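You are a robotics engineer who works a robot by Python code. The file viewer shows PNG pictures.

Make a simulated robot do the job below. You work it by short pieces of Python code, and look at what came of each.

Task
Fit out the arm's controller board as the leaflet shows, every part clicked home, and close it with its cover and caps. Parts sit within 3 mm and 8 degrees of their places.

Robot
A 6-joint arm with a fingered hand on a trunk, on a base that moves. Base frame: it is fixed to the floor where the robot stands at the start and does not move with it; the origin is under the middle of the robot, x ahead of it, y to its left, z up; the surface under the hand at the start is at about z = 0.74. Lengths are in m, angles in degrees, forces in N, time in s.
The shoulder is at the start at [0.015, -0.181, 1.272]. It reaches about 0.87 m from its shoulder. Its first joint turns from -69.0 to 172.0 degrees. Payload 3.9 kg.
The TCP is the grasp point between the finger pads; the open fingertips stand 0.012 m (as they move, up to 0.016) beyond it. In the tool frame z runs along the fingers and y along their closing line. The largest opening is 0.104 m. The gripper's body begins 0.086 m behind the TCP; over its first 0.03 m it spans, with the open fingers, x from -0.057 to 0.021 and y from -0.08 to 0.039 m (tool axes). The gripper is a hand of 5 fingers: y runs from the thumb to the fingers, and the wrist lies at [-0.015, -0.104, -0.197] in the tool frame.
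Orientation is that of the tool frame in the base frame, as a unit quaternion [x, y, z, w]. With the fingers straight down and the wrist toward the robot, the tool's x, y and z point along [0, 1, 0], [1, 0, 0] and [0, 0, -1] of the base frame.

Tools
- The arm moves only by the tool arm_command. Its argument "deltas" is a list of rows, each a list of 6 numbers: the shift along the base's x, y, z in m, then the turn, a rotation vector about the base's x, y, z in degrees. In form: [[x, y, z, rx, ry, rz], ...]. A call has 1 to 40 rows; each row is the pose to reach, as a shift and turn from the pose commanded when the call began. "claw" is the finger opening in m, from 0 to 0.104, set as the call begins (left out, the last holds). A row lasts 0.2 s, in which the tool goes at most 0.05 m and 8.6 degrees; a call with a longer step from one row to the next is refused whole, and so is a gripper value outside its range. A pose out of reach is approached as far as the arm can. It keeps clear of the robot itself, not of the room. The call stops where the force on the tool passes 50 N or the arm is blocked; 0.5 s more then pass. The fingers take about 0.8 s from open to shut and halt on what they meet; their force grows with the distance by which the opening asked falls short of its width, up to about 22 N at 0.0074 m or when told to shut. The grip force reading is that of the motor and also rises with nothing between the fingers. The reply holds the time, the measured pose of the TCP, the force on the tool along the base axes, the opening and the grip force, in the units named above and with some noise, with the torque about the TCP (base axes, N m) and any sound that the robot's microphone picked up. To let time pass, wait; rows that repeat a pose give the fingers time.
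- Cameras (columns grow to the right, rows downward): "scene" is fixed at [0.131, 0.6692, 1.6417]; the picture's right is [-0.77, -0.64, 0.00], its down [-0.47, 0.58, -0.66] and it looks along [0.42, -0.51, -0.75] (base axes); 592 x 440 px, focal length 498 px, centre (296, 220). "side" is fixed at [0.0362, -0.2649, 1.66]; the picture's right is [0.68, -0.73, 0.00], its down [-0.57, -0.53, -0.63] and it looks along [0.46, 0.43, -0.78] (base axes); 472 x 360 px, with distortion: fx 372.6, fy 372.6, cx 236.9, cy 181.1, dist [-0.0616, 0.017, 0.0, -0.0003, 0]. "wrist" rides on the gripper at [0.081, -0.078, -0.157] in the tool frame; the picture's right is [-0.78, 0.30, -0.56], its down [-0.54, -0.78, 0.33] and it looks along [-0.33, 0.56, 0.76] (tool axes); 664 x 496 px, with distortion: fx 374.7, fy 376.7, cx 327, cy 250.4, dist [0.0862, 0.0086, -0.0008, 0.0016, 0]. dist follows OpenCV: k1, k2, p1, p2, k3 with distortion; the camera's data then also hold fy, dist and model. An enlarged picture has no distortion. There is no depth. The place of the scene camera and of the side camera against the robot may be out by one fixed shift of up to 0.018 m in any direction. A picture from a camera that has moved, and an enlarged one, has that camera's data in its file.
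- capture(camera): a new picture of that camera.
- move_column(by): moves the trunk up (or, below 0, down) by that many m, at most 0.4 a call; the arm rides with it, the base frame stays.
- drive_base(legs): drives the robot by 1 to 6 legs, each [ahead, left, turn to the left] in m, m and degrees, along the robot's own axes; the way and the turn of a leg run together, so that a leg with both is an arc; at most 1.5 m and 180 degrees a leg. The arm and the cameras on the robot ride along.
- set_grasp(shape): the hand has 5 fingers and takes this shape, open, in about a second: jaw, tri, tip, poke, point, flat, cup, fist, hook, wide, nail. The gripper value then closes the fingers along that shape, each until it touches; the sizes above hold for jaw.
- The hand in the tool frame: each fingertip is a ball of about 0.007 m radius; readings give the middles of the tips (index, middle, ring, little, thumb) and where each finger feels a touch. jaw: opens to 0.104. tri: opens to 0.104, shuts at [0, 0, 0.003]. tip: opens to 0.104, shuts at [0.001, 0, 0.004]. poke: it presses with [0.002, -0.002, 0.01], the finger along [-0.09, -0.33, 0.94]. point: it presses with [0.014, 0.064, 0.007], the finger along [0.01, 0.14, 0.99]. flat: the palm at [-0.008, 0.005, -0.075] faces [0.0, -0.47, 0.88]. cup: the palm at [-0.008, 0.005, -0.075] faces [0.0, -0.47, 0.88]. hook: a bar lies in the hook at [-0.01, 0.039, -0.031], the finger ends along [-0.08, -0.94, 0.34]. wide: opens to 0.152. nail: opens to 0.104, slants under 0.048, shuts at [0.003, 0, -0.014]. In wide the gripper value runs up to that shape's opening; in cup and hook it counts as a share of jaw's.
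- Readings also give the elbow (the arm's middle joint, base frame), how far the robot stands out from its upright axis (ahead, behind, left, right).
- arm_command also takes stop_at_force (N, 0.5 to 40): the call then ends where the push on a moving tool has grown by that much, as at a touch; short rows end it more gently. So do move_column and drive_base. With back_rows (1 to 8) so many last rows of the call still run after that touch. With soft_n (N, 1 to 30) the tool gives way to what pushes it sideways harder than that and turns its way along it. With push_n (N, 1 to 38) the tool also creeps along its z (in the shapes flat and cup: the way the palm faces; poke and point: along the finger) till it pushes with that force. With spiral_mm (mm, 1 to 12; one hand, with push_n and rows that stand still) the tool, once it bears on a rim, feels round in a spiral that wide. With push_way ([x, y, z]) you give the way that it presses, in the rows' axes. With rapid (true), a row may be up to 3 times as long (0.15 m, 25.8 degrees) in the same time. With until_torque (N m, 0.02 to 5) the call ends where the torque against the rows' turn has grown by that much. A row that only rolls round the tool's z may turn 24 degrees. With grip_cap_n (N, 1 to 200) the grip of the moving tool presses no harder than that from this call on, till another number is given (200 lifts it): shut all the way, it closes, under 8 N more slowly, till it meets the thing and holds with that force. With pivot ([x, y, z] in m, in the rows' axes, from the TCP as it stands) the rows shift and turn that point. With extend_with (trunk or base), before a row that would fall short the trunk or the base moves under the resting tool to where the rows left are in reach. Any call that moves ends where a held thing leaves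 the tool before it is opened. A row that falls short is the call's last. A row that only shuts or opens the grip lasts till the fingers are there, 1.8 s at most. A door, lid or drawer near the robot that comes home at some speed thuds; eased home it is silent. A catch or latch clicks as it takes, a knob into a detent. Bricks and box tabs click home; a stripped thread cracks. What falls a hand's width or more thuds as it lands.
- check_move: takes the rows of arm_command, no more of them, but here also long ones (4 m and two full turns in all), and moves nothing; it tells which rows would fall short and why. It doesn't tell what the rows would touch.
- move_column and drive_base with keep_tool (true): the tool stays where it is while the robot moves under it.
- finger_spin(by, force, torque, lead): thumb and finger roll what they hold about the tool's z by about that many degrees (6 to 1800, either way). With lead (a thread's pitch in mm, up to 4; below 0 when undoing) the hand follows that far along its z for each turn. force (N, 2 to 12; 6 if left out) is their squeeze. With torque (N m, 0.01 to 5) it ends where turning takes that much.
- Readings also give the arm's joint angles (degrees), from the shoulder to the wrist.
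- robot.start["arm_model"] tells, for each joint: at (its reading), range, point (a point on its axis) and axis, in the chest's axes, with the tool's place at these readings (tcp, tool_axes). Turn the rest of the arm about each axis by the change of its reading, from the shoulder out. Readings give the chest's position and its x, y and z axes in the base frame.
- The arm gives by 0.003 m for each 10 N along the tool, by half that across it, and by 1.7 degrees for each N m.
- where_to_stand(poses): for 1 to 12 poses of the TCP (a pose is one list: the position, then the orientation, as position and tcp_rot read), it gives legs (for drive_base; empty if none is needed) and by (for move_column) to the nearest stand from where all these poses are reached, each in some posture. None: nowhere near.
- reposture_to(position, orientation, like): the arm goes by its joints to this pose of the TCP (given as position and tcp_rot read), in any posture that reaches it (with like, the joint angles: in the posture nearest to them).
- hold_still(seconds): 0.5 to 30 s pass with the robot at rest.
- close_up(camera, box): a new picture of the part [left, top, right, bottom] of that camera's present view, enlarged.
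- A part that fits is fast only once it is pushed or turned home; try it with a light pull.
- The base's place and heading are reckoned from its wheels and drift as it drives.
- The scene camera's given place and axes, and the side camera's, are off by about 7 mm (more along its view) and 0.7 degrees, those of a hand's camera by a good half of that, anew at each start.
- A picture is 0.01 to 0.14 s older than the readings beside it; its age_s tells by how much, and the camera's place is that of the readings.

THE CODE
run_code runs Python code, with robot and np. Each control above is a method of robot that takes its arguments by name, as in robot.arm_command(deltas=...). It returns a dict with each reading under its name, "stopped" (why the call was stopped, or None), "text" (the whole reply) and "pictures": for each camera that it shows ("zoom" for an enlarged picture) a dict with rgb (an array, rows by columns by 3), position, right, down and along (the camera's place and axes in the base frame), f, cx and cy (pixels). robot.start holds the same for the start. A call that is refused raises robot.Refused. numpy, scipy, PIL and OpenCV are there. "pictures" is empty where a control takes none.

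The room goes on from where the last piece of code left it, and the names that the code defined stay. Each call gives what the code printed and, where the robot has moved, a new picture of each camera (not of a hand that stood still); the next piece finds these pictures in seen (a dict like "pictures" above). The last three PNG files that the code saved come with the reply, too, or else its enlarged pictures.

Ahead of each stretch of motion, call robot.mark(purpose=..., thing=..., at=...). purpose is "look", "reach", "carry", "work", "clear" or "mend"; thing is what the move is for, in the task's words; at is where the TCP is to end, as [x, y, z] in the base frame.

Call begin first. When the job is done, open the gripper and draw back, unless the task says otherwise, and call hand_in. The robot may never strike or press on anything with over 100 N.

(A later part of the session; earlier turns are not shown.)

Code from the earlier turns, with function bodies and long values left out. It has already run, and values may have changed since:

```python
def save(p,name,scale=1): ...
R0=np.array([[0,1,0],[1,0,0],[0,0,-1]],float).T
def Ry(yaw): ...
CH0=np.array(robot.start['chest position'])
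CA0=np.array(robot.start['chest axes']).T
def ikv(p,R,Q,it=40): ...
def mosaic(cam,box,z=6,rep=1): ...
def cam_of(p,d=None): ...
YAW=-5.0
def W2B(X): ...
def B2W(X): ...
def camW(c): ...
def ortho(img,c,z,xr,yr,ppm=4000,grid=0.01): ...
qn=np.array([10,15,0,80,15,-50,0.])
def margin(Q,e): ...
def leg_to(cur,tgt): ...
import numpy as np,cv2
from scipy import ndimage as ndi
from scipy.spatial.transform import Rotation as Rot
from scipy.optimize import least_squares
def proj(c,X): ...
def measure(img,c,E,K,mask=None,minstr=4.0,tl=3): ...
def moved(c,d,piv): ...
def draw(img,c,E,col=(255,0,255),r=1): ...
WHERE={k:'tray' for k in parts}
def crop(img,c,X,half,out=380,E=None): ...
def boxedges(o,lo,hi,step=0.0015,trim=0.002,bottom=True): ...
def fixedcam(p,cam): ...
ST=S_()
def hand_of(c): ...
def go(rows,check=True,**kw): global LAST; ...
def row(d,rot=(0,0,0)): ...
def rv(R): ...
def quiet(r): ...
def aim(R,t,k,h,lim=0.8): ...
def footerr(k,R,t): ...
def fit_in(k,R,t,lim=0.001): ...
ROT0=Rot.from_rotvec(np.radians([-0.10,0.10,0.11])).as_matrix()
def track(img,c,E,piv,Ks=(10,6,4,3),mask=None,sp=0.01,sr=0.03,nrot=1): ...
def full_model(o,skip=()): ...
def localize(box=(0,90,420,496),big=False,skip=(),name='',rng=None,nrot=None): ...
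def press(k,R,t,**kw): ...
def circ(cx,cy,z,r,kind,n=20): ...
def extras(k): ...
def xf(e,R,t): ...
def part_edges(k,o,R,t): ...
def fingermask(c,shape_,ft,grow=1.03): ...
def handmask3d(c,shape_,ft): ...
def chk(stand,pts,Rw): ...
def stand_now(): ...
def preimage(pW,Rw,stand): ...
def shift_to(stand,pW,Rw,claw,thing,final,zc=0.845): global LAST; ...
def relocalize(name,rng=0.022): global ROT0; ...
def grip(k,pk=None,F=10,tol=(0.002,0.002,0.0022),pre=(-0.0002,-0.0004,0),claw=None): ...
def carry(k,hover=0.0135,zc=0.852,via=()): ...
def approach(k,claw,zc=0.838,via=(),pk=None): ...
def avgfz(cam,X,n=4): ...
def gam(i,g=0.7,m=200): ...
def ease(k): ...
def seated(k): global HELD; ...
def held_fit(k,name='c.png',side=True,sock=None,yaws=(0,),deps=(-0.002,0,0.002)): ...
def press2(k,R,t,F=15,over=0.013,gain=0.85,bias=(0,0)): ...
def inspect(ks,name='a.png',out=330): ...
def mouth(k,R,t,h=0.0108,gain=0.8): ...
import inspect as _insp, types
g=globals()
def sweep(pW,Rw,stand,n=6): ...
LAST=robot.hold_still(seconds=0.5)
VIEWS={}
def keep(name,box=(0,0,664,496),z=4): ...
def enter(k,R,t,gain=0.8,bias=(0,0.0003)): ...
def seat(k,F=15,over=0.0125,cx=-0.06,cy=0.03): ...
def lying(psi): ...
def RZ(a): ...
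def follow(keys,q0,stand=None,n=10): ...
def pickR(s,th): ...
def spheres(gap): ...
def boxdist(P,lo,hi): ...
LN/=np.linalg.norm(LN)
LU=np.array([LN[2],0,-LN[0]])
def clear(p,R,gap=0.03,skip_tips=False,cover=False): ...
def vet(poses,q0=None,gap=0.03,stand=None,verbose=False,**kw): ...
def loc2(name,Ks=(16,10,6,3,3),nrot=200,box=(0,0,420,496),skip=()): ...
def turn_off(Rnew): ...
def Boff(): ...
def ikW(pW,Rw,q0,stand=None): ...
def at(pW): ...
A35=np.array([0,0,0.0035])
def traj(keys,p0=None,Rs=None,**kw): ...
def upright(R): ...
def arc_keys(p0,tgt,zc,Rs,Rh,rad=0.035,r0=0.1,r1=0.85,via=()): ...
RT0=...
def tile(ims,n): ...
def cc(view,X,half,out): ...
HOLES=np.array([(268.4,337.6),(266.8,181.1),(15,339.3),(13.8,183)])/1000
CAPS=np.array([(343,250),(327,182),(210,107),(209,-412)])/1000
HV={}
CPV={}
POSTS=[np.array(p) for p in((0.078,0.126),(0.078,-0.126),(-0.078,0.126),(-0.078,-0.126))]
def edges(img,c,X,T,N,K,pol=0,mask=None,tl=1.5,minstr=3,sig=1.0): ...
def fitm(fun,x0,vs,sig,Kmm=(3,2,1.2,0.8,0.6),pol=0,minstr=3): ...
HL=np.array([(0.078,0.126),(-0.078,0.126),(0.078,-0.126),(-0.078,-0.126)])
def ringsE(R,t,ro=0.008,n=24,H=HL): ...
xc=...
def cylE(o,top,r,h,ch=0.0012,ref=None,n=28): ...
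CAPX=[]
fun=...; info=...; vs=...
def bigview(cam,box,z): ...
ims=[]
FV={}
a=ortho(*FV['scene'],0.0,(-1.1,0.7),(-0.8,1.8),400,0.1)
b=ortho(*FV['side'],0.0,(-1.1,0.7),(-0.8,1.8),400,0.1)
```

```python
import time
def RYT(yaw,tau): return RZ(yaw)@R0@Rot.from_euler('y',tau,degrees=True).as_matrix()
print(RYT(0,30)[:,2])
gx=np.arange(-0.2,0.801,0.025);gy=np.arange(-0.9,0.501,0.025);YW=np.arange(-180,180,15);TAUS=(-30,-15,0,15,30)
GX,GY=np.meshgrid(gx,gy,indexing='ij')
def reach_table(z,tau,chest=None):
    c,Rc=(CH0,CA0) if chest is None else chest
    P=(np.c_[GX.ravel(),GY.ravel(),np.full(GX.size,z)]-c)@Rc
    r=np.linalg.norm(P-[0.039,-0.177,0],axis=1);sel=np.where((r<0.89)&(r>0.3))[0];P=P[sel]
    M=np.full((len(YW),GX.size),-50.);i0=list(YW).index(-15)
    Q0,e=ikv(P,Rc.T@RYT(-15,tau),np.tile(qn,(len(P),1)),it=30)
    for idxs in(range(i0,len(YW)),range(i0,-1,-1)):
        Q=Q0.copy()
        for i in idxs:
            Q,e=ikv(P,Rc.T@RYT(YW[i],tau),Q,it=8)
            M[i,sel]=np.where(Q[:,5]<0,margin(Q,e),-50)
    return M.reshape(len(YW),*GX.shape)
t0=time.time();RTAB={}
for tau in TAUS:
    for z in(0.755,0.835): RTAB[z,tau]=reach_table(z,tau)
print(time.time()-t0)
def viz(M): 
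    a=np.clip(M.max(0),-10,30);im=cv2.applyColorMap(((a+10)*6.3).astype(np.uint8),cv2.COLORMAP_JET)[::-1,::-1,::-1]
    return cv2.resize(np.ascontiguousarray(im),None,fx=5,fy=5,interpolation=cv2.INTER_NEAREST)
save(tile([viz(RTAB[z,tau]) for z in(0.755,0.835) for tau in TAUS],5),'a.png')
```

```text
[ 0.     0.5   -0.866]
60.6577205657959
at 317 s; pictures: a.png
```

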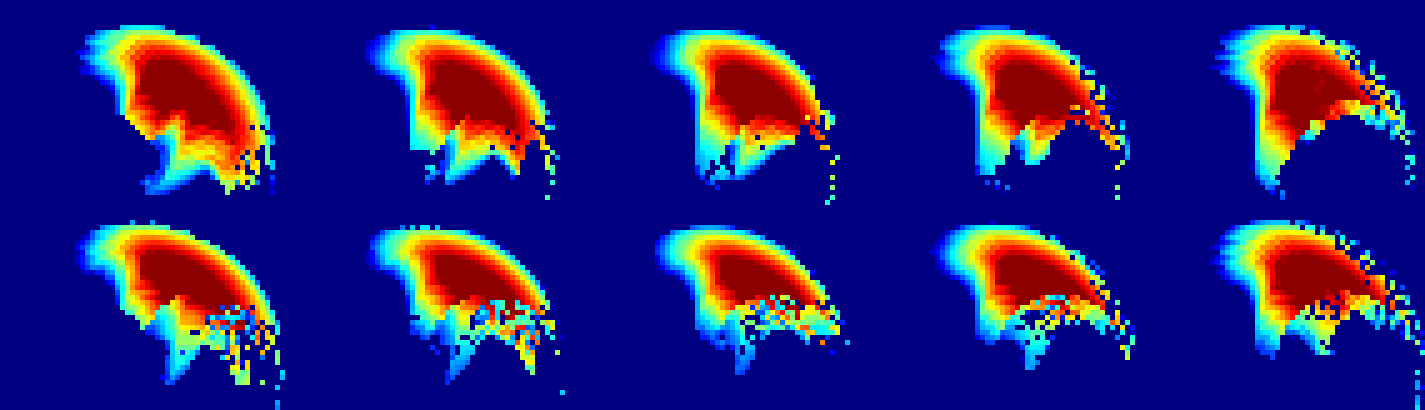

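```python
_sph=spheres
def spheres(gap):
    return np.vstack([_sph(gap),np.array([(-12,33,-75.5,14),(-32,30,-75.5,14),(-45,22,-73,12)])/1000])
WALL=0.39
def clear(p,R,gap=0.03,skip_tips=False,cover=False,full=False):
    S=spheres(gap);P=np.array(p)+S[:,:3]@R.T;D={}
    D['table']=boxdist(P,(-0.149,-1.2,0.6),(0.38,0.377,0.7415));D['tray']=boxdist(P,(-0.11,-0.451,0.74),(0.13,-0.187,0.755))
    D['parts']=boxdist(P,(-0.066,-0.105,0.74),(0.062,0.105,0.793))
    D['posts']=np.min([boxdist(P,(a-0.006,b-0.006,0.74),(a+0.006,b+0.006,0.817)) for a,b in POSTS],0)
    if cover: D['cover']=np.minimum(boxdist(P,(-0.09,-0.138,0.8),(0.09,0.138,0.8065)),boxdist(P,(-0.011,-0.031,0.8),(0.011,0.031,0.829)))
    Q=P-[0.167,0,0.742];L=np.c_[Q@LN,Q[:,1],Q@LU];D['leaflet']=boxdist(L,(-0.006,-0.365,0),(0,0.055,0.306))
    D['stand']=boxdist(P,(0.25,-0.365,0.74),(0.365,0.055,0.92))
    D['wall']=WALL-P[:,0]
    out=[]
    for k,d in D.items():
        d=d-S[:,3]
        if skip_tips and k in('table','tray','cover','posts'):d[[0,1,5,6]]=1
        out.append((round(d.min()*1000),k,int(d.argmin())))
    return sorted(out) if full else sorted(out)[:2]
CAPP=[x[:3].copy() for x in CAPX]
FREE={}
for j in range(4):
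    for tau in TAUS:
        FREE[j,tau]=np.array([min(clear(np.r_[CAPP[j][:2],z],RYT(y,tau),0.032,True)[0][0] for z in(0.752,0.79,0.84)) for y in YW])
    print(j);[print('  ',tau,FREE[j,tau].tolist()) for tau in TAUS]
print(YW.tolist())
# stands in W
SX,SY,SH=np.meshgrid(np.arange(-0.80,0.05,0.02),np.arange(-0.6,0.96,0.02),np.arange(-90,91,15),indexing='ij')
dt=np.hypot(np.maximum(-0.149-SX,0),np.maximum(SY-0.377,0));okS=dt>=0.325
SX,SY,SH=SX[okS],SY[okS],SH[okS];print(len(SX))
def lookup(p,z,tau,yawW):
    c,s=np.cos(np.radians(SH)),np.sin(np.radians(SH));dx,dy=p[0]-SX,p[1]-SY
    lx,ly=c*dx+s*dy,-s*dx+c*dy;iy=(((yawW-SH+180)%360)//15).astype(int)
    return ndi.map_coordinates(RTAB[z,tau],[iy,(lx-gx[0])/0.025,(ly-gy[0])/0.025],order=1,cval=-50)
CAPM={(j,tau):np.array([np.minimum(lookup(CAPP[j],0.755,tau,y),lookup(CAPP[j],0.835,tau,y)) if FREE[j,tau][k]>=8 else np.full(len(SX),-50.) for k,y in enumerate(YW)]) for j in range(4) for tau in TAUS}
POSM={(i,tau):np.array([lookup(POSTS[i],0.835,tau,y) for y in YW]) for i in range(4) for tau in TAUS}
COVM={}
for tau in TAUS:
    for s in(90,-90):
        COVM[tau,s]=np.minimum(np.minimum(lookup([0.1405,0.2585],0.755,tau,s),lookup([0.1405,0.2585],0.835,tau,s)),lookup([0,0],0.835,tau,0))
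        b=np.argsort(-COVM[tau,s])[:3];print('cover',tau,s,[(round(SX[k]*1000),round(SY[k]*1000),SH[k],round(COVM[tau,s][k])) for k in b])
for j in range(4):
    for tau in TAUS:
        m=CAPM[j,tau].max(0);k=m.argmax();print('cap',j,tau,(round(SX[k]*1000),round(SY[k]*1000),SH[k],round(m[k]),YW[CAPM[j,tau][:,k].argmax()]),'with posts',[round(np.minimum(m,POSM[i,tau].max(0)).max()) for i in range(4)])
```

```text
0
   -30 [-108, -127, -138, -155, -162, -156, -138, -108, -69, -23, -12, -7, -2, 7, 13, 19, 21, 22, 23, 18, 8, -16, -50, -82]
   -15 [-108, -114, -117, -130, -132, -123, -103, -75, -39, -4, -5, -5, -2, 2, 3, 3, 4, 4, 5, 5, -23, -51, -75, -95]
   0 [-108, -100, -95, -99, -94, -81, -60, -33, -1, 6, 1, -2, -2, -3, -8, -11, -14, -13, -19, -45, -69, -88, -101, -108]
   15 [-108, -87, -70, -64, -51, -33, -10, 15, 24, 15, 7, 1, -2, -8, -17, -23, -29, -41, -70, -95, -113, -124, -127, -121]
   30 [-108, -75, -44, -27, -6, 18, 24, 24, 24, 21, 13, 4, -2, -12, -25, -33, -50, -86, -117, -140, -154, -157, -151, -134]
1
   -30 [-92, -111, -121, -138, -146, -140, -122, -92, -53, -7, 4, 9, 14, 23, 29, 35, 37, 9, -24, -49, -49, -39, -37, -66]
   -15 [-92, -98, -101, -114, -116, -107, -87, -59, -23, 12, 11, 11, 14, 18, 19, 19, 10, -14, -31, -35, -18, -35, -59, -79]
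   0 [-92, -84, -79, -83, -78, -65, -44, -17, 15, 22, 17, 14, 14, 13, 8, -8, -24, -31, -17, -29, -53, -72, -85, -92]
   15 [-92, -71, -54, -48, -35, -17, 6, 31, 34, 31, 23, 17, 14, -11, -35, -47, -30, -29, -54, -79, -97, -108, -111, -105]
   30 [-92, -59, -28, -11, 10, 24, 24, 24, 24, 24, 24, 17, -21, -52, -52, -52, -45, -70, -101, -124, -138, -141, -134, -118]
2
   -30 [-42, -39, -22, -22, -30, -24, -6, 9, 16, 22, 24, 24, 26, 29, 31, 25, 17, 11, 3, -9, -12, -21, -39, -48]
   -15 [-37, -18, -18, -1, -2, -2, 1, 7, 5, 8, 7, 7, 8, 11, 16, 19, 15, 7, -3, -8, -16, -31, -52, -52]
   0 [-18, -18, 2, 12, 4, 1, 1, 3, 2, -5, -7, -10, -7, -4, -3, -9, -4, -3, -15, -25, -46, -47, -40, -18]
   15 [-7, 18, 27, 20, 13, 5, 1, 1, -2, -8, -14, -13, -12, -15, -19, -17, -24, -38, -52, -52, -38, -19, -11, -18]
   30 [24, 24, 24, 23, 16, 11, 2, -2, -3, -10, -14, -14, -15, -30, -26, -36, -52, -52, -52, -52, -34, -25, -18, -1]
3
   -30 [24, 6, -4, -21, -39, -40, -52, -47, -30, -22, -19, -16, -14, -12, -11, -10, -5, -8, 2, 9, 16, 22, 21, 22]
   -15 [6, 6, -23, -51, -47, -44, -22, -18, -18, -11, 5, 5, 0, -2, -2, -4, -5, -5, -2, 2, 4, 4, 5, 4]
   0 [-19, -46, -50, -43, -22, -18, -18, -18, -8, 11, 20, 28, 24, 20, 14, 7, 1, -2, -2, -3, -8, -9, -12, -5]
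   15 [-44, -48, -43, -26, -15, -14, -9, 2, 11, 17, 25, 33, 34, 32, 24, 14, 9, 1, -2, -8, -12, -10, -17, -29]
   30 [-52, -52, -44, -17, -12, -11, 0, 7, 13, 21, 24, 24, 24, 24, 24, 20, 12, 5, -2, -12, -21, -24, -50, -52]
[-180, -165, -150, -135, -120, -105, -90, -75, -60, -45, -30, -15, 0, 15, 30, 45, 60, 75, 90, 105, 120, 135, 150, 165]
22061
cover -30 90 [(-480, 220, np.int64(30), 25), (-500, 300, np.int64(30), 25), (-500, 280, np.int64(30), 25)]
cover -30 -90 [(-40, 800, np.int64(-30), 15), (-20, 800, np.int64(-30), 14), (-60, 800, np.int64(-30), 14)]
cover -15 90 [(-480, 200, np.int64(30), 20), (-480, 220, np.int64(30), 19), (-480, 60, np.int64(45), 19)]
cover -15 -90 [(-220, 740, np.int64(-15), 14), (-200, 760, np.int64(-15), 14), (-220, 720, np.int64(-15), 13)]
cover 0 90 [(-480, 200, np.int64(30), 8), (-480, -40, np.int64(60), 8), (-480, 40, np.int64(45), 6)]
cover 0 -90 [(-200, 720, np.int64(-15), 14), (-300, 700, np.int64(0), 14), (-180, 720, np.int64(-15), 14)]
cover 15 90 [(-340, 640, np.int64(15), -44), (-280, 680, np.int64(0), -49), (-480, -80, np.int64(75), -49)]
cover 15 -90 [(-380, 620, np.int64(0), 14), (-400, 600, np.int64(0), 14), (-460, 580, np.int64(15), 14)]
cover 30 90 [(20, 780, np.int64(0), -50), (-100, 840, np.int64(15), -50), (-140, 800, np.int64(15), -50)]
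cover 30 -90 [(-480, 500, np.int64(15), 14), (-480, 480, np.int64(15), 13), (-460, 520, np.int64(15), 13)]
cap 0 -30 (-20, 720, np.int64(-15), 33, np.int64(30)) with posts [30, 16, 28, 16]
cap 0 -15 (-800, -600, np.int64(-90), -50, np.int64(-180)) with posts [-50, -50, -50, -50]
cap 0 0 (-800, -600, np.int64(-90), -50, np.int64(-180)) with posts [-50, -50, -50, -50]
cap 0 15 (40, 760, np.int64(-15), 33, np.int64(-45)) with posts [26, 10, 17, 4]
cap 0 30 (-40, 720, np.int64(0), 32, np.int64(-75)) with posts [25, 17, 20, 8]
cap 1 -30 (0, 720, np.int64(0), 32, np.int64(-15)) with posts [29, 16, 24, 16]
cap 1 -15 (40, 720, np.int64(-15), 33, np.int64(-15)) with posts [28, 8, 18, 11]
cap 1 0 (40, 720, np.int64(-15), 32, np.int64(-30)) with posts [23, 12, 16, 12]
cap 1 15 (40, 720, np.int64(-15), 32, np.int64(-60)) with posts [22, 10, 16, 4]
cap 1 30 (40, 720, np.int64(-15), 31, np.int64(-90)) with posts [24, 17, 18, 5]
cap 2 -30 (40, 720, np.int64(-15), 31, np.int64(-30)) with posts [29, 23, 25, 19]
cap 2 -15 (0, 720, np.int64(-15), 30, np.int64(-45)) with posts [29, 21, 23, 15]
cap 2 0 (40, 740, np.int64(-30), 12, np.int64(-135)) with posts [12, -8, 8, 7]
cap 2 15 (40, 720, np.int64(-30), 24, np.int64(-120)) with posts [20, -5, 14, 4]
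cap 2 30 (40, 720, np.int64(-30), 28, np.int64(-105)) with posts [25, 8, 20, 7]
cap 3 -30 (-480, -540, np.int64(60), 23, np.int64(105)) with posts [10, 22, 9, 22]
cap 3 -15 (-800, -600, np.int64(-90), -50, np.int64(-180)) with posts [-50, -50, -50, -50]
cap 3 0 (-480, -440, np.int64(60), 26, np.int64(15)) with posts [19, 26, 14, 24]
cap 3 15 (-480, -460, np.int64(60), 26, np.int64(0)) with posts [17, 26, 15, 25]
cap 3 30 (-480, -460, np.int64(60), 26, np.int64(-30)) with posts [19, 26, 18, 26]
at 317 s; pictures: none, as the robot has not moved
```

```python
import itertools
PM={k:v.max(0) for k,v in POSM.items()};CM={k:v.max(0) for k,v in CAPM.items()}
JI={(j,i):np.max([np.minimum(CM[j,t],PM[i,t])-abs(t)*0.03 for t in TAUS],0) for j in range(4) for i in range(4)}
cov=np.max(list(COVM.values()),0)
def report(k,perm):
    print((round(SX[k]*1000),round(SY[k]*1000),int(SH[k])),'cover',sorted([(round(v[k]),kk) for kk,v in COVM.items()])[::-1][:4])
    for j,i in perm:
        print('    cap',j,'post',i,[(t,round(CM[j,t][k]),int(YW[CAPM[j,t][:,k].argmax()]),round(PM[i,t][k]),int(YW[POSM[i,t][:,k].argmax()])) for t in TAUS if min(CM[j,t][k],PM[i,t][k])>3])
for withcov in(1,0):
    res_=[]
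    for perm in itertools.permutations(range(4),3):
        m=np.min([JI[j,i] for j,i in enumerate(perm)],0)
        if withcov:m=np.minimum(m,cov)
        k=m.argmax();res_.append((m[k],k,perm))
    for m,k,perm in sorted(res_,key=lambda a:-a[0])[:5]: print(round(m,1),end=' ');report(k,list(enumerate(perm)))
    print()
```

```text
12.6 (-60, 720, -30) cover [(13, (-30, 90)), (2, (-15, 90)), (-2, (0, -90)), (-2, (-30, -90))]
    cap 0 post 0 [(-30, 21, 45, 35, -30), (15, 14, -45, 34, -60), (30, 20, -45, 35, -120)]
    cap 1 post 2 [(-30, 20, 15, 27, -60), (-15, 17, 0, 24, -90), (0, 15, -30, 15, -120), (15, 16, -60, 21, -135), (30, 18, -60, 20, -150)]
    cap 2 post 3 [(-30, 24, 0, 14, -30), (-15, 21, 0, 9, -60)]
12.6 (-60, 720, -30) cover [(13, (-30, 90)), (2, (-15, 90)), (-2, (0, -90)), (-2, (-30, -90))]
    cap 0 post 0 [(-30, 21, 45, 35, -30), (15, 14, -45, 34, -60), (30, 20, -45, 35, -120)]
    cap 1 post 3 [(-30, 20, 15, 14, -30), (-15, 17, 0, 9, -60), (0, 15, -30, 5, -90)]
    cap 2 post 2 [(-30, 24, 0, 27, -60), (-15, 21, 0, 24, -90), (15, 14, -120, 21, -135), (30, 20, -105, 20, -150)]
12.6 (-60, 720, -30) cover [(13, (-30, 90)), (2, (-15, 90)), (-2, (0, -90)), (-2, (-30, -90))]
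    cap 0 post 2 [(-30, 21, 45, 27, -60), (15, 14, -45, 21, -135), (30, 20, -45, 20, -150)]
    cap 1 post 0 [(-30, 20, 15, 35, -30), (-15, 17, 0, 35, -45), (0, 15, -30, 35, -30), (15, 16, -60, 34, -60), (30, 18, -60, 35, -120)]
    cap 2 post 3 [(-30, 24, 0, 14, -30), (-15, 21, 0, 9, -60)]
12.6 (-60, 720, -30) cover [(13, (-30, 90)), (2, (-15, 90)), (-2, (0, -90)), (-2, (-30, -90))]
    cap 0 post 2 [(-30, 21, 45, 27, -60), (15, 14, -45, 21, -135), (30, 20, -45, 20, -150)]
    cap 1 post 3 [(-30, 20, 15, 14, -30), (-15, 17, 0, 9, -60), (0, 15, -30, 5, -90)]
    cap 2 post 0 [(-30, 24, 0, 35, -30), (-15, 21, 0, 35, -45), (15, 14, -120, 34, -60), (30, 20, -105, 35, -120)]
12.6 (-60, 720, -30) cover [(13, (-30, 90)), (2, (-15, 90)), (-2, (0, -90)), (-2, (-30, -90))]
    cap 0 post 3 [(-30, 21, 45, 14, -30)]
    cap 1 post 0 [(-30, 20, 15, 35, -30), (-15, 17, 0, 35, -45), (0, 15, -30, 35, -30), (15, 16, -60, 34, -60), (30, 18, -60, 35, -120)]
    cap 2 post 2 [(-30, 24, 0, 27, -60), (-15, 21, 0, 24, -90), (15, 14, -120, 21, -135), (30, 20, -105, 20, -150)]

13.6 (0, 720, -30) cover [(7, (0, -90)), (-21, (-15, 90)), (-21, (-15, -90)), (-31, (-30, 90))]
    cap 0 post 0 [(-30, 26, 45, 32, -60), (15, 16, -45, 20, -75)]
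    cap 1 post 2 [(-30, 25, 30, 16, -75)]
    cap 2 post 3 [(-30, 28, 15, 14, -45), (-15, 26, 0, 11, -60), (0, 9, -135, 5, -75)]
13.6 (0, 720, -30) cover [(7, (0, -90)), (-21, (-15, 90)), (-21, (-15, -90)), (-31, (-30, 90))]
    cap 0 post 0 [(-30, 26, 45, 32, -60), (15, 16, -45, 20, -75)]
    cap 1 post 3 [(-30, 25, 30, 14, -45), (-15, 24, 0, 11, -60), (0, 23, -30, 5, -75)]
    cap 2 post 2 [(-30, 28, 15, 16, -75)]
13.6 (0, 720, -30) cover [(7, (0, -90)), (-21, (-15, 90)), (-21, (-15, -90)), (-31, (-30, 90))]
    cap 0 post 2 [(-30, 26, 45, 16, -75)]
    cap 1 post 0 [(-30, 25, 30, 32, -60), (-15, 24, 0, 31, -60), (0, 23, -30, 30, -90), (15, 23, -45, 20, -75)]
    cap 2 post 3 [(-30, 28, 15, 14, -45), (-15, 26, 0, 11, -60), (0, 9, -135, 5, -75)]
13.6 (0, 720, -30) cover [(7, (0, -90)), (-21, (-15, 90)), (-21, (-15, -90)), (-31, (-30, 90))]
    cap 0 post 2 [(-30, 26, 45, 16, -75)]
    cap 1 post 3 [(-30, 25, 30, 14, -45), (-15, 24, 0, 11, -60), (0, 23, -30, 5, -75)]
    cap 2 post 0 [(-30, 28, 15, 32, -60), (-15, 26, 0, 31, -60), (0, 9, -135, 30, -90), (15, 21, -120, 20, -75)]
13.6 (0, 720, -30) cover [(7, (0, -90)), (-21, (-15, 90)), (-21, (-15, -90)), (-31, (-30, 90))]
    cap 0 post 3 [(-30, 26, 45, 14, -45)]
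    cap 1 post 0 [(-30, 25, 30, 32, -60), (-15, 24, 0, 31, -60), (0, 23, -30, 30, -90), (15, 23, -45, 20, -75)]
    cap 2 post 2 [(-30, 28, 15, 16, -75)]
at 317 s; pictures: none, as the robot has not moved
```

```python
for key in((0,90),(-15,90),(-30,90)):
    for i in(1,3):
        m=np.minimum(COVM[key],JI[3,i]);
        for k in np.argsort(-m)[:2]: print(key,round(m[k],1),end=' ');report(k,[(3,i)])
print(stand_now(),B2W([*stand_now()[:2],0]),Boff())
def standW(X,Y,H):
    b=W2B(np.array([X,Y,0])-Boff()*[1,1,0]);return (float(b[0]),float(b[1]),H+YAW+ST.dyaw+0.3,0)
print(standW(-0.48,-0.04,60),YAW,ST.dyaw)
```

```text
(0, 90) -25.9 (-480, 20, 45) cover [(11, (-15, 90)), (1, (-30, 90)), (-11, (0, 90)), (-50, (30, 90))]
    cap 3 post 1 []
(0, 90) -32.1 (-480, 100, 30) cover [(5, (-15, 90)), (-6, (-30, 90)), (-32, (0, 90)), (-50, (30, 90))]
    cap 3 post 1 []
(0, 90) -32.1 (-480, 100, 30) cover [(5, (-15, 90)), (-6, (-30, 90)), (-32, (0, 90)), (-50, (30, 90))]
    cap 3 post 3 []
(0, 90) -37.2 (-500, 40, 45) cover [(13, (-15, 90)), (10, (-30, 90)), (-14, (0, 90)), (-50, (30, 90))]
    cap 3 post 3 []
(-15, 90) -2.2 (-480, 80, 30) cover [(-1, (-15, 90)), (-11, (-30, 90)), (-50, (30, 90)), (-50, (30, -90))]
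    cap 3 post 1 []
(-15, 90) -11.7 (-500, -20, 45) cover [(3, (-15, 90)), (-1, (-30, 90)), (-50, (30, 90)), (-50, (30, -90))]
    cap 3 post 1 []
(-15, 90) -11.7 (-500, -20, 45) cover [(3, (-15, 90)), (-1, (-30, 90)), (-50, (30, 90)), (-50, (30, -90))]
    cap 3 post 3 []
(-15, 90) -16.3 (-480, 20, 30) cover [(-16, (-15, 90)), (-21, (-30, 90)), (-50, (30, 90)), (-50, (30, -90))]
    cap 3 post 3 []
(-30, 90) -2.4 (-520, -40, 45) cover [(-2, (-30, 90)), (-50, (30, 90)), (-50, (30, -90)), (-50, (15, 90))]
    cap 3 post 1 [(0, 3, -15, 26, 15)]
(-30, 90) -5.1 (-500, -60, 45) cover [(-5, (-30, 90)), (-50, (30, 90)), (-50, (30, -90)), (-50, (15, 90))]
    cap 3 post 1 []
(-30, 90) -5.1 (-500, -60, 45) cover [(-5, (-30, 90)), (-50, (30, 90)), (-50, (30, -90)), (-50, (15, 90))]
    cap 3 post 3 []
(-30, 90) -11.7 (-500, -20, 45) cover [(3, (-15, 90)), (-1, (-30, 90)), (-50, (30, 90)), (-50, (30, -90))]
    cap 3 post 3 []
(-0.1387, 0.1538, 39.1, 0) [-0.6504 -0.1628  0.    ] [ 0.0029  0.0098 -0.0004]
(0.038091713443529795, 0.25180383412549295, np.float64(54.529999999999994), 0) -5.0 -0.77
at 317 s; pictures: none, as the robot has not moved
```

```python
def chestW(X,Y,H):
    Rb=Rot.from_euler('z',np.asarray(H)[:,None],degrees=True).as_matrix()
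    return np.c_[X,Y,0*X]+Rb@CH0,Rb@CA0
def ikmany(X,Y,H,p,R,Q0=None,it=25):
    c,Rc=chestW(X,Y,H);P=np.einsum('nji,nj->ni',Rc,np.array(p)-R@A35-c);RR=Rc.transpose(0,2,1)@R
    if Q0 is None:
        Q0=np.tile(qn,(len(X),1));yaw=np.degrees(np.arctan2(R[1,1],R[0,1]));Q0[:,6]=np.clip(-(yaw-H)+10,-150,150)
    Q,e=ikv(P,RR,Q0,it=it);return Q,np.where(Q[:,5]<0,margin(Q,e),-50)
FX,FY,FH=[a.ravel() for a in np.meshgrid(np.arange(-0.34,0.061,0.02),np.arange(0.66,0.841,0.02),np.arange(-45,6,5.),indexing='ij')]
ok_=np.hypot(np.maximum(-0.149-FX,0),FY-0.377)>=0.325;FX,FY,FH=FX[ok_],FY[ok_],FH[ok_];print(len(FX))
t0=time.time();COVF={}
for tau in(0,-10,10):
    m=np.full(len(FX),99.);Q=None;lim=[]
    for p,y in(([0.1405,0.2585,0.757],-90.5),([0.1405,0.2585,0.845],-90.5),([0.07,0.13,0.845],-45),([0,0,0.845],0),([0,0,0.815],0)):
        Q,mm=ikmany(FX,FY,FH,p,RYT(y,tau),Q,it=25 if Q is None else 12);m=np.minimum(m,mm);lim.append((Q.copy(),mm))
    COVF[tau]=m;k=m.argmax();print(tau,FX[k].round(2),FY[k].round(2),FH[k],m[k].round(1),[(q[k].round(0).tolist(),round(mm[k])) for q,mm in lim][::4])
CAPF={};POSF={}
for tau in(-30,-20,-10,0,15,25):
    for j in range(3):
        ys_=[y for y in range(-135,76,15) if min(clear(np.r_[CAPP[j][:2],z],RYT(y,tau),0.03,True)[0][0] for z in(0.752,0.79,0.84))>=10]
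        CAPF[j,tau]=(ys_,np.array([ikmany(FX,FY,FH,np.r_[CAPP[j][:2],0.751],RYT(y,tau),it=18)[1] for y in ys_]) if ys_ else np.full((1,len(FX)),-50.))
    for i in range(4):
        ys_=list(range(-120,16,15));POSF[i,tau]=(ys_,np.array([ikmany(FX,FY,FH,np.r_[POSTS[i],0.825],RYT(y,tau),it=18)[1] for y in ys_]))
print(time.time()-t0)
TS=(-30,-20,-10,0,15,25)
def rep2(k,perm):
    print((FX[k].round(2),FY[k].round(2),FH[k]),'cover',{t:round(v[k]) for t,v in COVF.items()})
    for j,i in enumerate(perm):
        o=[]
        for t in TS:
            a,b=CAPF[j,t][1][:,k],POSF[i,t][1][:,k]
            if min(a.max(),b.max())>3:o.append((t,round(a.max()),CAPF[j,t][0][a.argmax()],round(b.max()),POSF[i,t][0][b.argmax()]))
        print('    cap',j,'post',i,o)
for key in(0,-10,10,None):
    res_=[]
    for perm in itertools.permutations(range(4),3):
        m=np.min([np.max([np.minimum(CAPF[j,t][1].max(0),POSF[i,t][1].max(0))-abs(t)*0.03 for t in TS],0) for j,i in enumerate(perm)],0)
        if key is not None:m=np.minimum(m,COVF[key])
        k=m.argmax();res_.append((m[k],k,perm))
    m,k,perm=max(res_,key=lambda a:a[0]);print(key,round(m,1),end=' ');rep2(k,perm)
```

```text
1771
0 -0.32 0.68 -5.0 16.2 [([24.0, 5.0, 0.0, 61.0, -32.0, -81.0, 88.0], 17), ([3.0, 61.0, 0.0, 61.0, 88.0, -48.0, -42.0], 17)]
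-10 -0.24 0.72 -15.0 14.4 [([25.0, 1.0, 0.0, 60.0, -37.0, -84.0, 76.0], 16), ([7.0, 56.0, 0.0, 65.0, 75.0, -48.0, -48.0], 18)]
10 -0.32 0.66 -5.0 12.2 [([17.0, 4.0, 0.0, 71.0, -34.0, -76.0, 94.0], 17), ([11.0, 60.0, 0.0, 52.0, 94.0, -58.0, -47.0], 12)]
117.39986801147461
0 8.2 (np.float64(-0.16), np.float64(0.72), np.float64(-20.0)) cover {0: 8, -10: 9, 10: -50}
    cap 0 post 0 [(-30, 15, 30, 37, -15), (15, 11, -45, 36, -75), (25, 13, -60, 36, -90)]
    cap 1 post 2 [(-30, 10, 15, 30, -60), (-20, 7, 0, 28, -60), (-10, 3, -15, 26, -75), (15, 5, -60, 27, -120), (25, 8, -60, 21, 0)]
    cap 2 post 3 [(-30, 19, 15, 14, -30), (-20, 17, 0, 11, -45), (15, 4, -120, 11, -105), (25, 13, -105, 13, -120)]
-10 9.6 (np.float64(-0.16), np.float64(0.72), np.float64(-15.0)) cover {0: -50, -10: 10, 10: -50}
    cap 0 post 0 [(-30, 18, 30, 36, -15), (15, 14, -45, 37, -90), (25, 16, -60, 37, -105)]
    cap 1 post 2 [(-30, 14, 15, 27, -60), (-20, 11, 15, 23, -75), (-10, 8, -15, 19, -105), (0, 8, -30, 21, -120), (25, 12, -60, 17, 15)]
    cap 2 post 3 [(-30, 21, 15, 14, -45), (-20, 19, 0, 13, -45), (-10, 4, 30, 11, -60), (15, 8, -120, 13, -105), (25, 16, -105, 15, -120)]
10 6.8 (np.float64(-0.2), np.float64(0.7), np.float64(-15.0)) cover {0: -50, -10: -50, 10: 7}
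    cap 0 post 0 [(-30, 13, 30, 37, -15), (15, 8, -45, 37, -75), (25, 10, -60, 37, -75)]
    cap 1 post 2 [(-30, 8, 15, 27, -45), (-20, 4, 15, 26, -60), (25, 6, -60, 20, 15)]
    cap 2 post 3 [(-30, 19, 15, 17, -30), (-20, 17, 0, 16, -30), (25, 12, -105, 17, -120)]
None 15.7 (np.float64(-0.12), np.float64(0.72), np.float64(-15.0)) cover {0: -50, -10: -50, 10: -50}
    cap 0 post 0 [(-30, 23, 30, 37, -45), (-20, 12, 60, 35, -45), (15, 20, -45, 33, -90), (25, 21, -60, 33, -105)]
    cap 1 post 2 [(-30, 20, 15, 23, -75), (-20, 18, 15, 14, -105), (25, 18, -60, 15, 15)]
    cap 2 post 3 [(-30, 24, 15, 13, -60), (-20, 24, 0, 15, -45), (-10, 12, 30, 11, -45), (15, 15, -120, 15, -105), (25, 21, -105, 16, -120)]
at 317 s; pictures: none, as the robot has not moved
```

```python
def base_now():
    x,y,h=LAST['robot x, y, heading'];b=B2W([x,y,0])+Boff();return np.array([b[0],b[1],h-YAW-(ST.dyaw+0.3)])
def drive_poses(legs,cur,n=12):
    out=[];cur=np.array(cur,float)
    for leg in legs:
        for u in np.linspace(0,1,n):
            th=np.radians(leg[2])*u
            V=np.array([[np.sin(th),-(1-np.cos(th))],[1-np.cos(th),np.sin(th)]])/th if abs(th)>1e-9 else np.eye(2)
            d=RZ(cur[2])[:2,:2]@(V@np.array(leg[:2])*u);out.append(np.r_[cur[:2]+d,cur[2]+np.degrees(th)])
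        cur=out[-1]
    return out
def sweepW(legs,p,R,gap=0.03,cover=False,cur=None):
    cur=base_now() if cur is None else cur;pl=RZ(-cur[2])@(np.array(p)-np.r_[cur[:2],0]);Rl=RZ(-cur[2])@R
    for b in drive_poses(legs,cur,9):
        pw=np.r_[b[:2],0]+RZ(b[2])@pl;Rw=RZ(b[2])@Rl
        print(np.r_[b[:2]*1000,b[2]].round(0),'table',round(1000*np.hypot(max(-0.149-b[0],0),max(b[1]-0.377,0))),'hand',(pw*1000).round(0),round(np.degrees(np.arctan2(Rw[1,1],Rw[0,1]))),clear(pw,Rw,gap,cover=cover)[0])
    return pw,Rw
print(base_now());S4=np.array([-0.325,0.68,-5.])
leg=leg_to(base_now(),S4);print(leg)
pw,Rw=sweepW([leg],[ST.p[0],ST.p[1],0.87],ST.R)
print()
cur=base_now();pl=RZ(-S4[2])@(np.array([0.1405,0.2585,0.87])-np.r_[S4[:2],0]);pp=np.r_[cur[:2],0]+RZ(cur[2])@pl;Rp=RZ(cur[2]-S4[2])@Ry(-90.5)
pw,Rw=sweepW([leg],pp,Rp)
vsH=[HV['scene','h'],HV['side','h']]
def handleE(o,R,t,a,b,h):
    e=boxedges(R.T@(o-t),(-a/2,-b/2,0),(a/2,b/2,h),step=0.002,trim=0.004);return xf(e[e[:,10]==0],R,t)
RC0,tC0=RZ(np.degrees(xc[3])),xc[:3].copy()
def hfun(x,o,ref):
    e=boxedges(RC0.T@(o-tC0),(-0.01,-0.03,0),(0.01,0.03,0.02),step=0.002,trim=0.005);e=e[e[:,10]==0]
    e[:,:3]=e[:,:3]*[x[0]/0.02,x[1]/0.06,x[2]/0.02]+[x[3],x[4],0];return xf(e,RC0,tC0)
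xh,info=fitm(hfun,[0.02,0.06,0.02,0,0],vsH,[0.005]*5);print(xh*1000,info)
save(np.hstack([crop(*v,tC0+[0,0,0.01],0.045,420,hfun(xh,v[1][0],xh))[0] for v in vsH]),'a.png')
```

```text
[-0.6476 -0.153  44.57  ]
[0.6041796088116954, 0.696184851760515, -49.57]
[-648. -153.   45.] table 499 hand [-47.  14. 870.] -2 (69, 'parts', 5)
[-649.  -38.   38.] table 500 hand [-33.  63. 870.] -8 (69, 'parts', 5)
[-637.   77.   32.] table 488 hand [-14. 111. 870.] -14 (56, 'posts', 5)
[-614.  189.   26.] table 465 hand [  9. 156. 870.] -21 (62, 'posts', 0)
[-578.  299.   20.] table 429 hand [ 38. 199. 870.] -27 (72, 'posts', 0)
[-530.  404.   14.] table 382 hand [ 71. 238. 870.] -33 (101, 'posts', 0)
[-472.  503.    7.] table 347 hand [108. 273. 870.] -39 (120, 'table', 5)
[-403.  596.    1.] table 335 hand [148. 304. 870.] -45 (120, 'table', 5)
[-325.  680.   -5.] table 350 hand [192. 331. 870.] -52 (120, 'table', 5)

[-648. -153.   45.] table 499 hand [-25. -72. 870.] -41 (69, 'parts', 0)
[-649.  -38.   38.] table 500 hand [-21. -25. 870.] -47 (69, 'parts', 0)
[-637.   77.   32.] table 488 hand [-12.  22. 870.] -53 (69, 'parts', 0)
[-614.  189.   26.] table 465 hand [  3.  68. 870.] -60 (69, 'parts', 0)
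[-578.  299.   20.] table 429 hand [ 22. 111. 870.] -66 (65, 'posts', 0)
[-530.  404.   14.] table 382 hand [ 45. 153. 870.] -72 (49, 'posts', 0)
[-472.  503.    7.] table 347 hand [ 73. 191. 870.] -78 (57, 'posts', 0)
[-403.  596.    1.] table 335 hand [105. 227. 870.] -84 (85, 'posts', 0)
[-325.  680.   -5.] table 350 hand [141. 258. 870.] -90 (121, 'table', 0)
[21.1519 57.8114 20.3628 -0.1348  0.2917] [(71, 70), (47, 41)]
at 317 s; pictures: a.png
```

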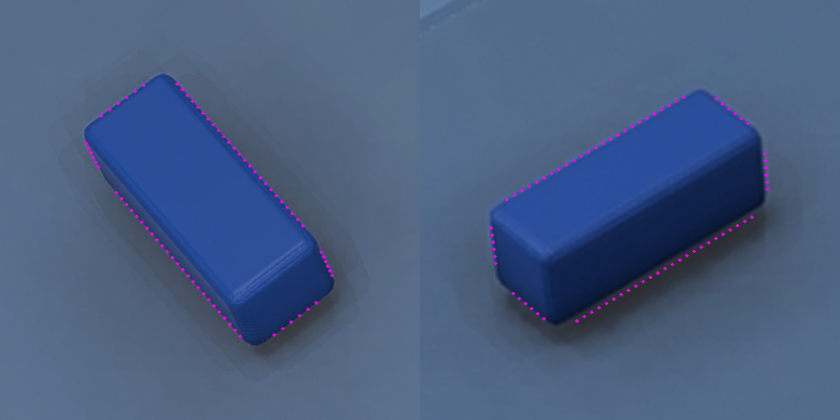

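```python
rows,poses=traj([(0.3,ST.p+[0,0,0.035],ST.R),(0.55,ST.p+[0.003,-0.012,0.075],RZ(-9)@ST.R),(1,pp,Rp)],vmax=0.035,acc=0.012)
vet(poses,gap=0.03,skip_tips=True)
robot.mark(purpose='reach',thing='cover',at=at([0.1405,0.2585,0.757]))
go([row([0,0,0])]*2+rows,claw=0.031)
turn_off(Rp);B_=Boff
ST.p,ST.R=pp.copy(),Rp.copy()
r=robot.drive_base(legs=[leg]);LAST=r;quiet(r);print(r['robot x, y, heading'],r['position'],r['tcp_rot'])
```

```text
9 rows; margin 12 max dq 6 end q [ 27.   6.   0.  78. -32. -98.  77.] least clearance (-8, 'parts', 0)
t 321.6 F [1.5, 0.5, -0.1] gap 0.0309 grip 0.2 q [27.4, 4.7, 0.0, 78.1, -33.0, -97.9, 77.1]
t 326.5 F [0.0, 0.0, 0.4] gap 0.0309 grip 0.0 q [27.3, 4.9, 0.0, 78.0, -32.8, -97.8, 77.1] | cut short: leg 1
[0.2491, 0.9562, -9.1] [0.6852, 0.5087, 0.8726] [0.999, -0.042, 0.002, 0.0]
at 327 s; pictures: scene, wrist, side
```

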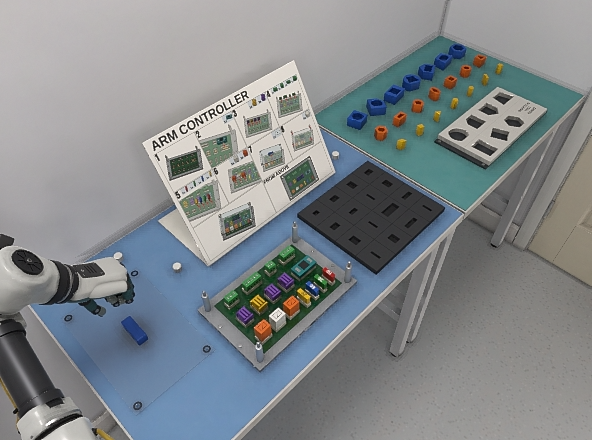

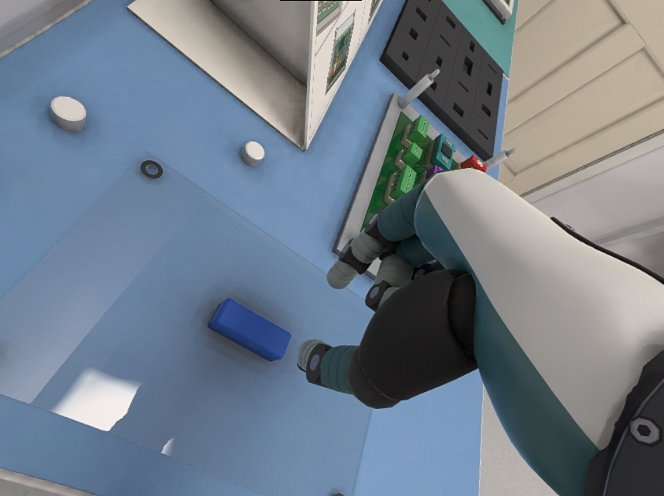

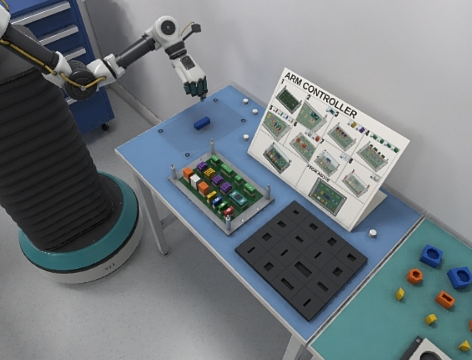

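```python
print(LAST['text']);print(base_now())
inspect(['CPU','D1','D2','D3','D4','T3'],'a.png',260)
inspect(['T5','T2','T4','R1','R2','R3'],'b.png',260)
inspect(['Fy','Fb','Fg','Fr'],'c.png',300)
```

```text
t: 326.5
position: [0.6852, 0.5087, 0.8726]
tcp_rot: [0.999, -0.042, 0.002, 0.0]
force: [0.0, 0.0, 0.4]
wrist_torque: [-0.01, 0.0, 0.02]
finger_gap: 0.0309
gripper_force: 0.0
shape: tip
fingertips: [[0.0008, 0.0231, 0.0044], [-0.0091, -0.0039, -0.0476], [-0.0246, -0.0065, -0.0553], [-0.0364, -0.0081, -0.0615], [0.0003, -0.0245, 0.0024]]
joint angles: [27.3, 4.9, 0.0, 78.0, -32.8, -97.8, 77.1]
elbow: [0.4021, 0.7187, 0.9892]
trunk travel left (down, up): [-0.375, 0.083]
robot x, y, heading: [0.2491, 0.9562, -9.1]
stands out: [0.531, 0.321, 0.284, 0.419]
chest position: [0.2266, 0.9589, 1.2718]
chest axes: [[0.9865, -0.1626, -0.0199], [0.1626, 0.9867, 0.0029], [0.0192, -0.0061, 0.9998]]
cut short: leg 1
[-0.3312  0.6801 -3.63  ]
CPU [0.18 0.34 0.61] [-0.11 -1.1  -0.12] [(299, 259), (298, 268)]
D1 [ 0.17 -0.13  0.51] [-0.18 -0.05  1.37] [(245, 224), (242, 231)]
D2 [ 0.18 -0.15  0.51] [-0.2  -0.13  1.6 ] [(265, 252), (230, 222)]
D3 [ 0.19 -0.12  0.46] [-0.15 -0.12 -0.76] [(250, 231), (238, 227)]
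D4 [ 0.12 -0.03  0.59] [-0.03 -0.07  0.51] [(263, 244), (245, 235)]
T3 [ 0.36 -0.21  0.58] [-0.31 -0.79  0.31] [(262, 259), (267, 250)]
T5 [ 0.32 -0.11  0.7 ] [-0.39 -0.91 -0.49] [(370, 365), (373, 352)]
T2 [ 0.32 -0.16  0.65] [-0.52 -0.77 -2.25] [(200, 196), (206, 178)]
T4 [ 0.48 -0.27  0.51] [-0.6  -0.89 -0.15] [(317, 311), (317, 290)]
R1 [ 0.4  -0.04  0.71] [ 0.11  2.64 -0.74] [(257, 216), (242, 224)]
R2 [0.29 0.31 0.55] [-0.06 -0.33  0.53] [(245, 213), (236, 205)]
R3 [ 0.37 -0.07  0.64] [-0.29 -0.4  -1.76] [(255, 238), (254, 222)]
Fy [0.39 0.04 0.41] [-0.41  0.22 -0.34] [(167, 142), (165, 153)]
Fb [-0.13 -0.01  0.38] [-0.47  0.68 -0.46] [(166, 161), (149, 135)]
Fg [-0.02  0.02  0.51] [-1.86  0.67  1.08] [(166, 152), (157, 139)]
Fr [-0.21 -0.07  0.34] [-1.15  0.55  0.07] [(163, 152), (138, 121)]
at 327 s; pictures: a.png, b.png, c.png
```

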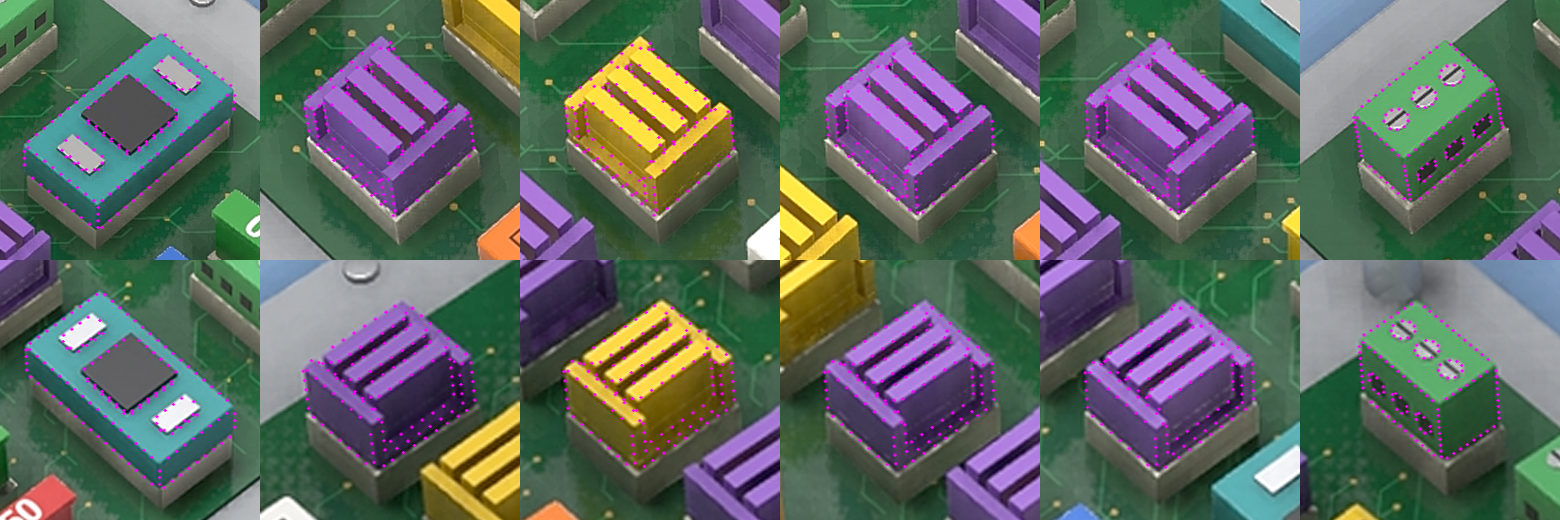

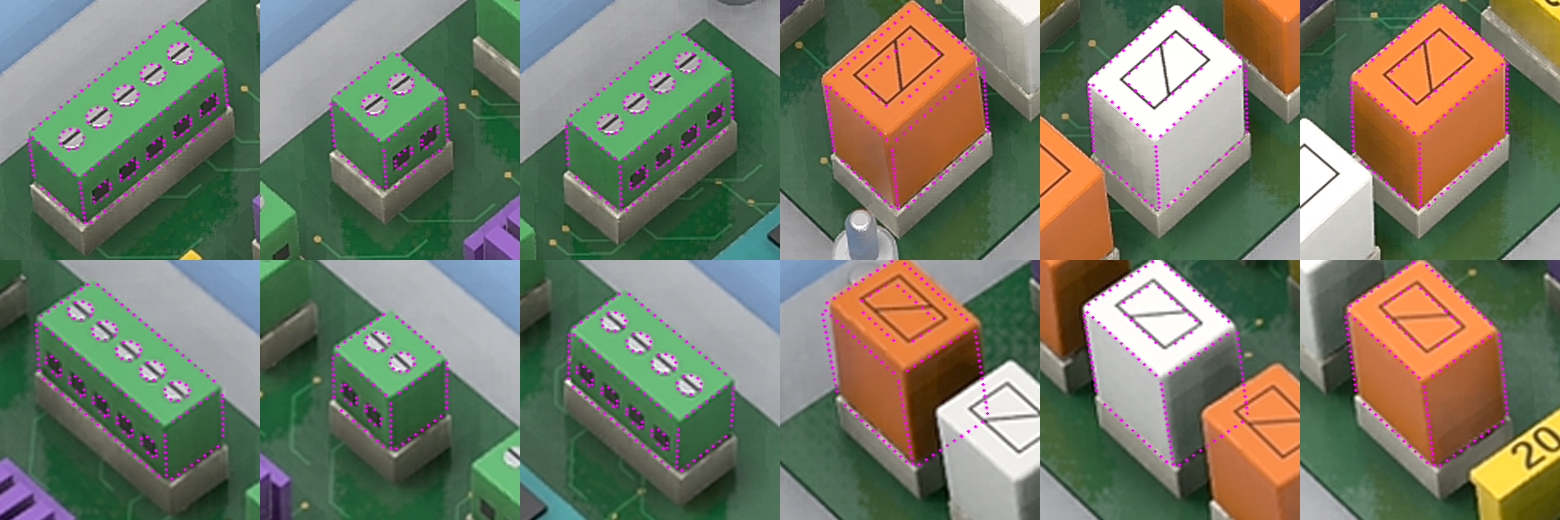

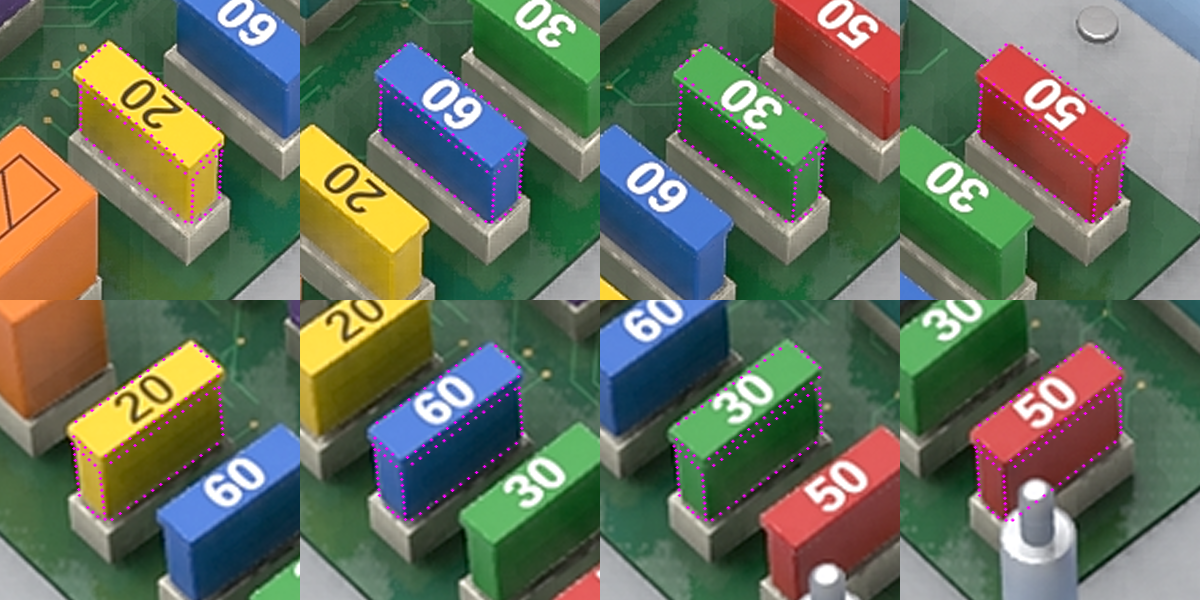

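```python
WHERE['R3']='board'
CAPW={j:'table' for j in range(4)};COV=dict(R=RC0,t=tC0,on='table');HD=(0.0202,0.058,0.0205)
LINES=[]
def postE(o,p):
    e1=cylE(o,np.r_[p,0.8027],0.0065,0.045,0.0007,n=16);e1=np.vstack([e1[:8],e1[24:]])
    e2=cylE(o,np.r_[p,0.8162],0.003,0.0135,0.0012,n=8);e2=np.vstack([e2[4:8],e2[12::2]])
    return np.vstack([e1,e2])
def landmarks(o,skip=()):
    Es=[full_model(o)]
    for j in range(4):
        if CAPW[j] in('table','post') and ('cap',j) not in skip: Es.append(cylE(o,CAPP[j],0.00945,0.0141))
    if COV['on']!='hand' and 'cover' not in skip:
        e=ringsE(COV['R'],COV['t'],0.0079,32)
        if COV['on']=='posts':
            for j in range(4):
                if CAPW[j]=='post': e=e[np.linalg.norm(e[:,:2]-CAPP[j][:2],axis=1)>0.02]
        Es.append(e)
        if 'handle' not in skip:
            e=handleE(o,COV['R'],COV['t'],*HD);Es.append(e[e[:,2]>COV['t'][2]+0.002])
    for p in POSTS:
        e=postE(o,p)
        if any(CAPW[j]=='post' and np.linalg.norm(CAPP[j][:2]-p)<0.01 for j in range(4)): e=e[e[:,2]<0.79]
        Es.append(e)
    return np.vstack(Es+LINES)
def wristview(z=3,box=(0,0,664,496)):
    p=mosaic('wrist',list(box),z=z);return p['rgb'],camW(cam_of(p))
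def loc3(name,Ks=(20,12,7,4,3),sr=0.002,sp=0.01,skip=(),view=None,c0=None,hide=None):
    img,cn=view or wristview();c=c0 or (cn[0]+ST.off,ROT0@cn[1])+cn[2:];piv=hand_of(c)[0]
    mk=fingermask(c,img.shape,LAST['fingertips'],1.25);ft=np.array(LAST['fingertips']);m=mk.astype(np.uint8);p_,R_=hand_of(c)
    for a in([0,1] if LAST['shape']=='tri' else [0]):
        for s in np.linspace(0,1,8):
            X=p_+R_@(ft[a]-A35+s*np.array([0.003,0.02,-0.045]));u,v=proj(c,X);cv2.circle(m,(int(u),int(v)),int(0.0115*c[2]/((X-c[0])@c[1][:,2])),1,-1)
    if hide is not None:
        u,v=proj(c,hide[0]);cv2.circle(m,(int(u),int(v)),int(hide[1]*c[2]/((hide[0]-c[0])@c[1][:,2])),1,-1)
    mk=m>0;E=landmarks(c[0],skip);E=E[((E[:,:3]-c[0])@c[1][:,2])>0.03];d=np.zeros(6)
    for K in Ks:
        cc_=moved(c,d,piv);step=E[:,9]!=3
        i1,u1,n1=edges(img,cc_,E[step,:3],E[step,3:6],E[step,6:9],K,0,mk,2.0,2.5)
        X=E[step][i1,:3];uv,n=u1,n1
        if (~step).any():
            try:
                i2,u2,n2,_=measure(img,cc_,E[~step],K,mk);X=np.vstack([X,E[~step][i2,:3]]);uv=np.vstack([uv,u2]);n=np.vstack([n,n2])
            except Exception: pass
        fs=max(0.6,K/5)
        def f(d):
            r=((proj(moved(c,d,piv),X)-uv)*n).sum(1);return np.r_[np.sign(r)*fs*np.sqrt(np.log1p((r/fs)**2)),d[:3]/sp,d[3:]/np.array(sr)*2]
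        d=least_squares(f,d,x_scale=[1e-3]*3+[3e-3]*3).x
    c=moved(c,d,piv);r=((proj(c,X)-uv)*n).sum(1)
    ST.off=c[0]-cn[0];ST.rot=c[1]@cn[1].T;ST.c=c;ST.cn=cn;ST.img=img;ST.E=E;ST.mk=mk;ST.p,ST.R=hand_of(c)
    print(f"loc {name}: pinch {(ST.p*1000).round(2)} tilt {rv(ST.R@RT0.T)} boff {(Boff()*1000).round(1)} rot {rv(ST.rot)} n {len(r)} inl {int((np.abs(r)<1.2).sum())} med {np.median(np.abs(r)):.2f}")
def showloc(name='a.png',s=0.6):
    i=ST.img.copy();i[ST.mk]=(i[ST.mk]*0.8+[40,0,0]).astype(np.uint8);save(draw(i,ST.c,ST.E),name,s)
view=wristview();img,cn=view
def undist(u,v):
    p=np.array([(u-327)/374.7,(v-250.4)/376.7]);q=p.copy()
    for _ in range(8): r2=q@q;q=p/(1+0.0862*r2+0.0086*r2*r2)
    return q*cn[2]+[cn[3],cn[4]]
hs=ringsE(RC0,tC0,1e-6,1)[:,:3];h1=hs[np.argmin(np.linalg.norm(hs[:,:2]-HOLES[1],axis=1))]
X=np.array([h1,CAPP[2],CAPP[1],np.r_[POSTS[1],0.816],np.r_[POSTS[3],0.816]]);U=np.array([undist(*a) for a in((152,169),(254,150),(67,107),(437,72),(513,150))])
c=(cn[0]+ST.off,ROT0@cn[1])+cn[2:];piv=hand_of(c)[0]
s=least_squares(lambda d:np.r_[(proj(moved(c,d,piv),X)-U).ravel(),d[3:5]/0.0005],np.zeros(6),x_scale=1e-3);print(s.x,s.fun.round(1))
RT0=Ry(-90.55);loc3('S4',Ks=(14,9,6,4,3),sr=(0.002,0.002,0.02),view=view,c0=moved(c,s.x,piv));showloc()
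```

```text
[ 0.0001 -0.0006  0.0014 -0.0002  0.0003 -0.0067] [-4.2 -0.3  0.9 -0.9  2.8  1.2 -1.3 -0.3  2.1 -0.1 -0.4  0.6]
loc S4: pinch [140.68 269.87 868.36] tilt [-0.01 -0.2   0.82] boff [-0.8  6.7  0.2] rot [0.12 0.22 0.07] n 1164 inl 1044 med 0.19
at 327 s; pictures: a.png
```

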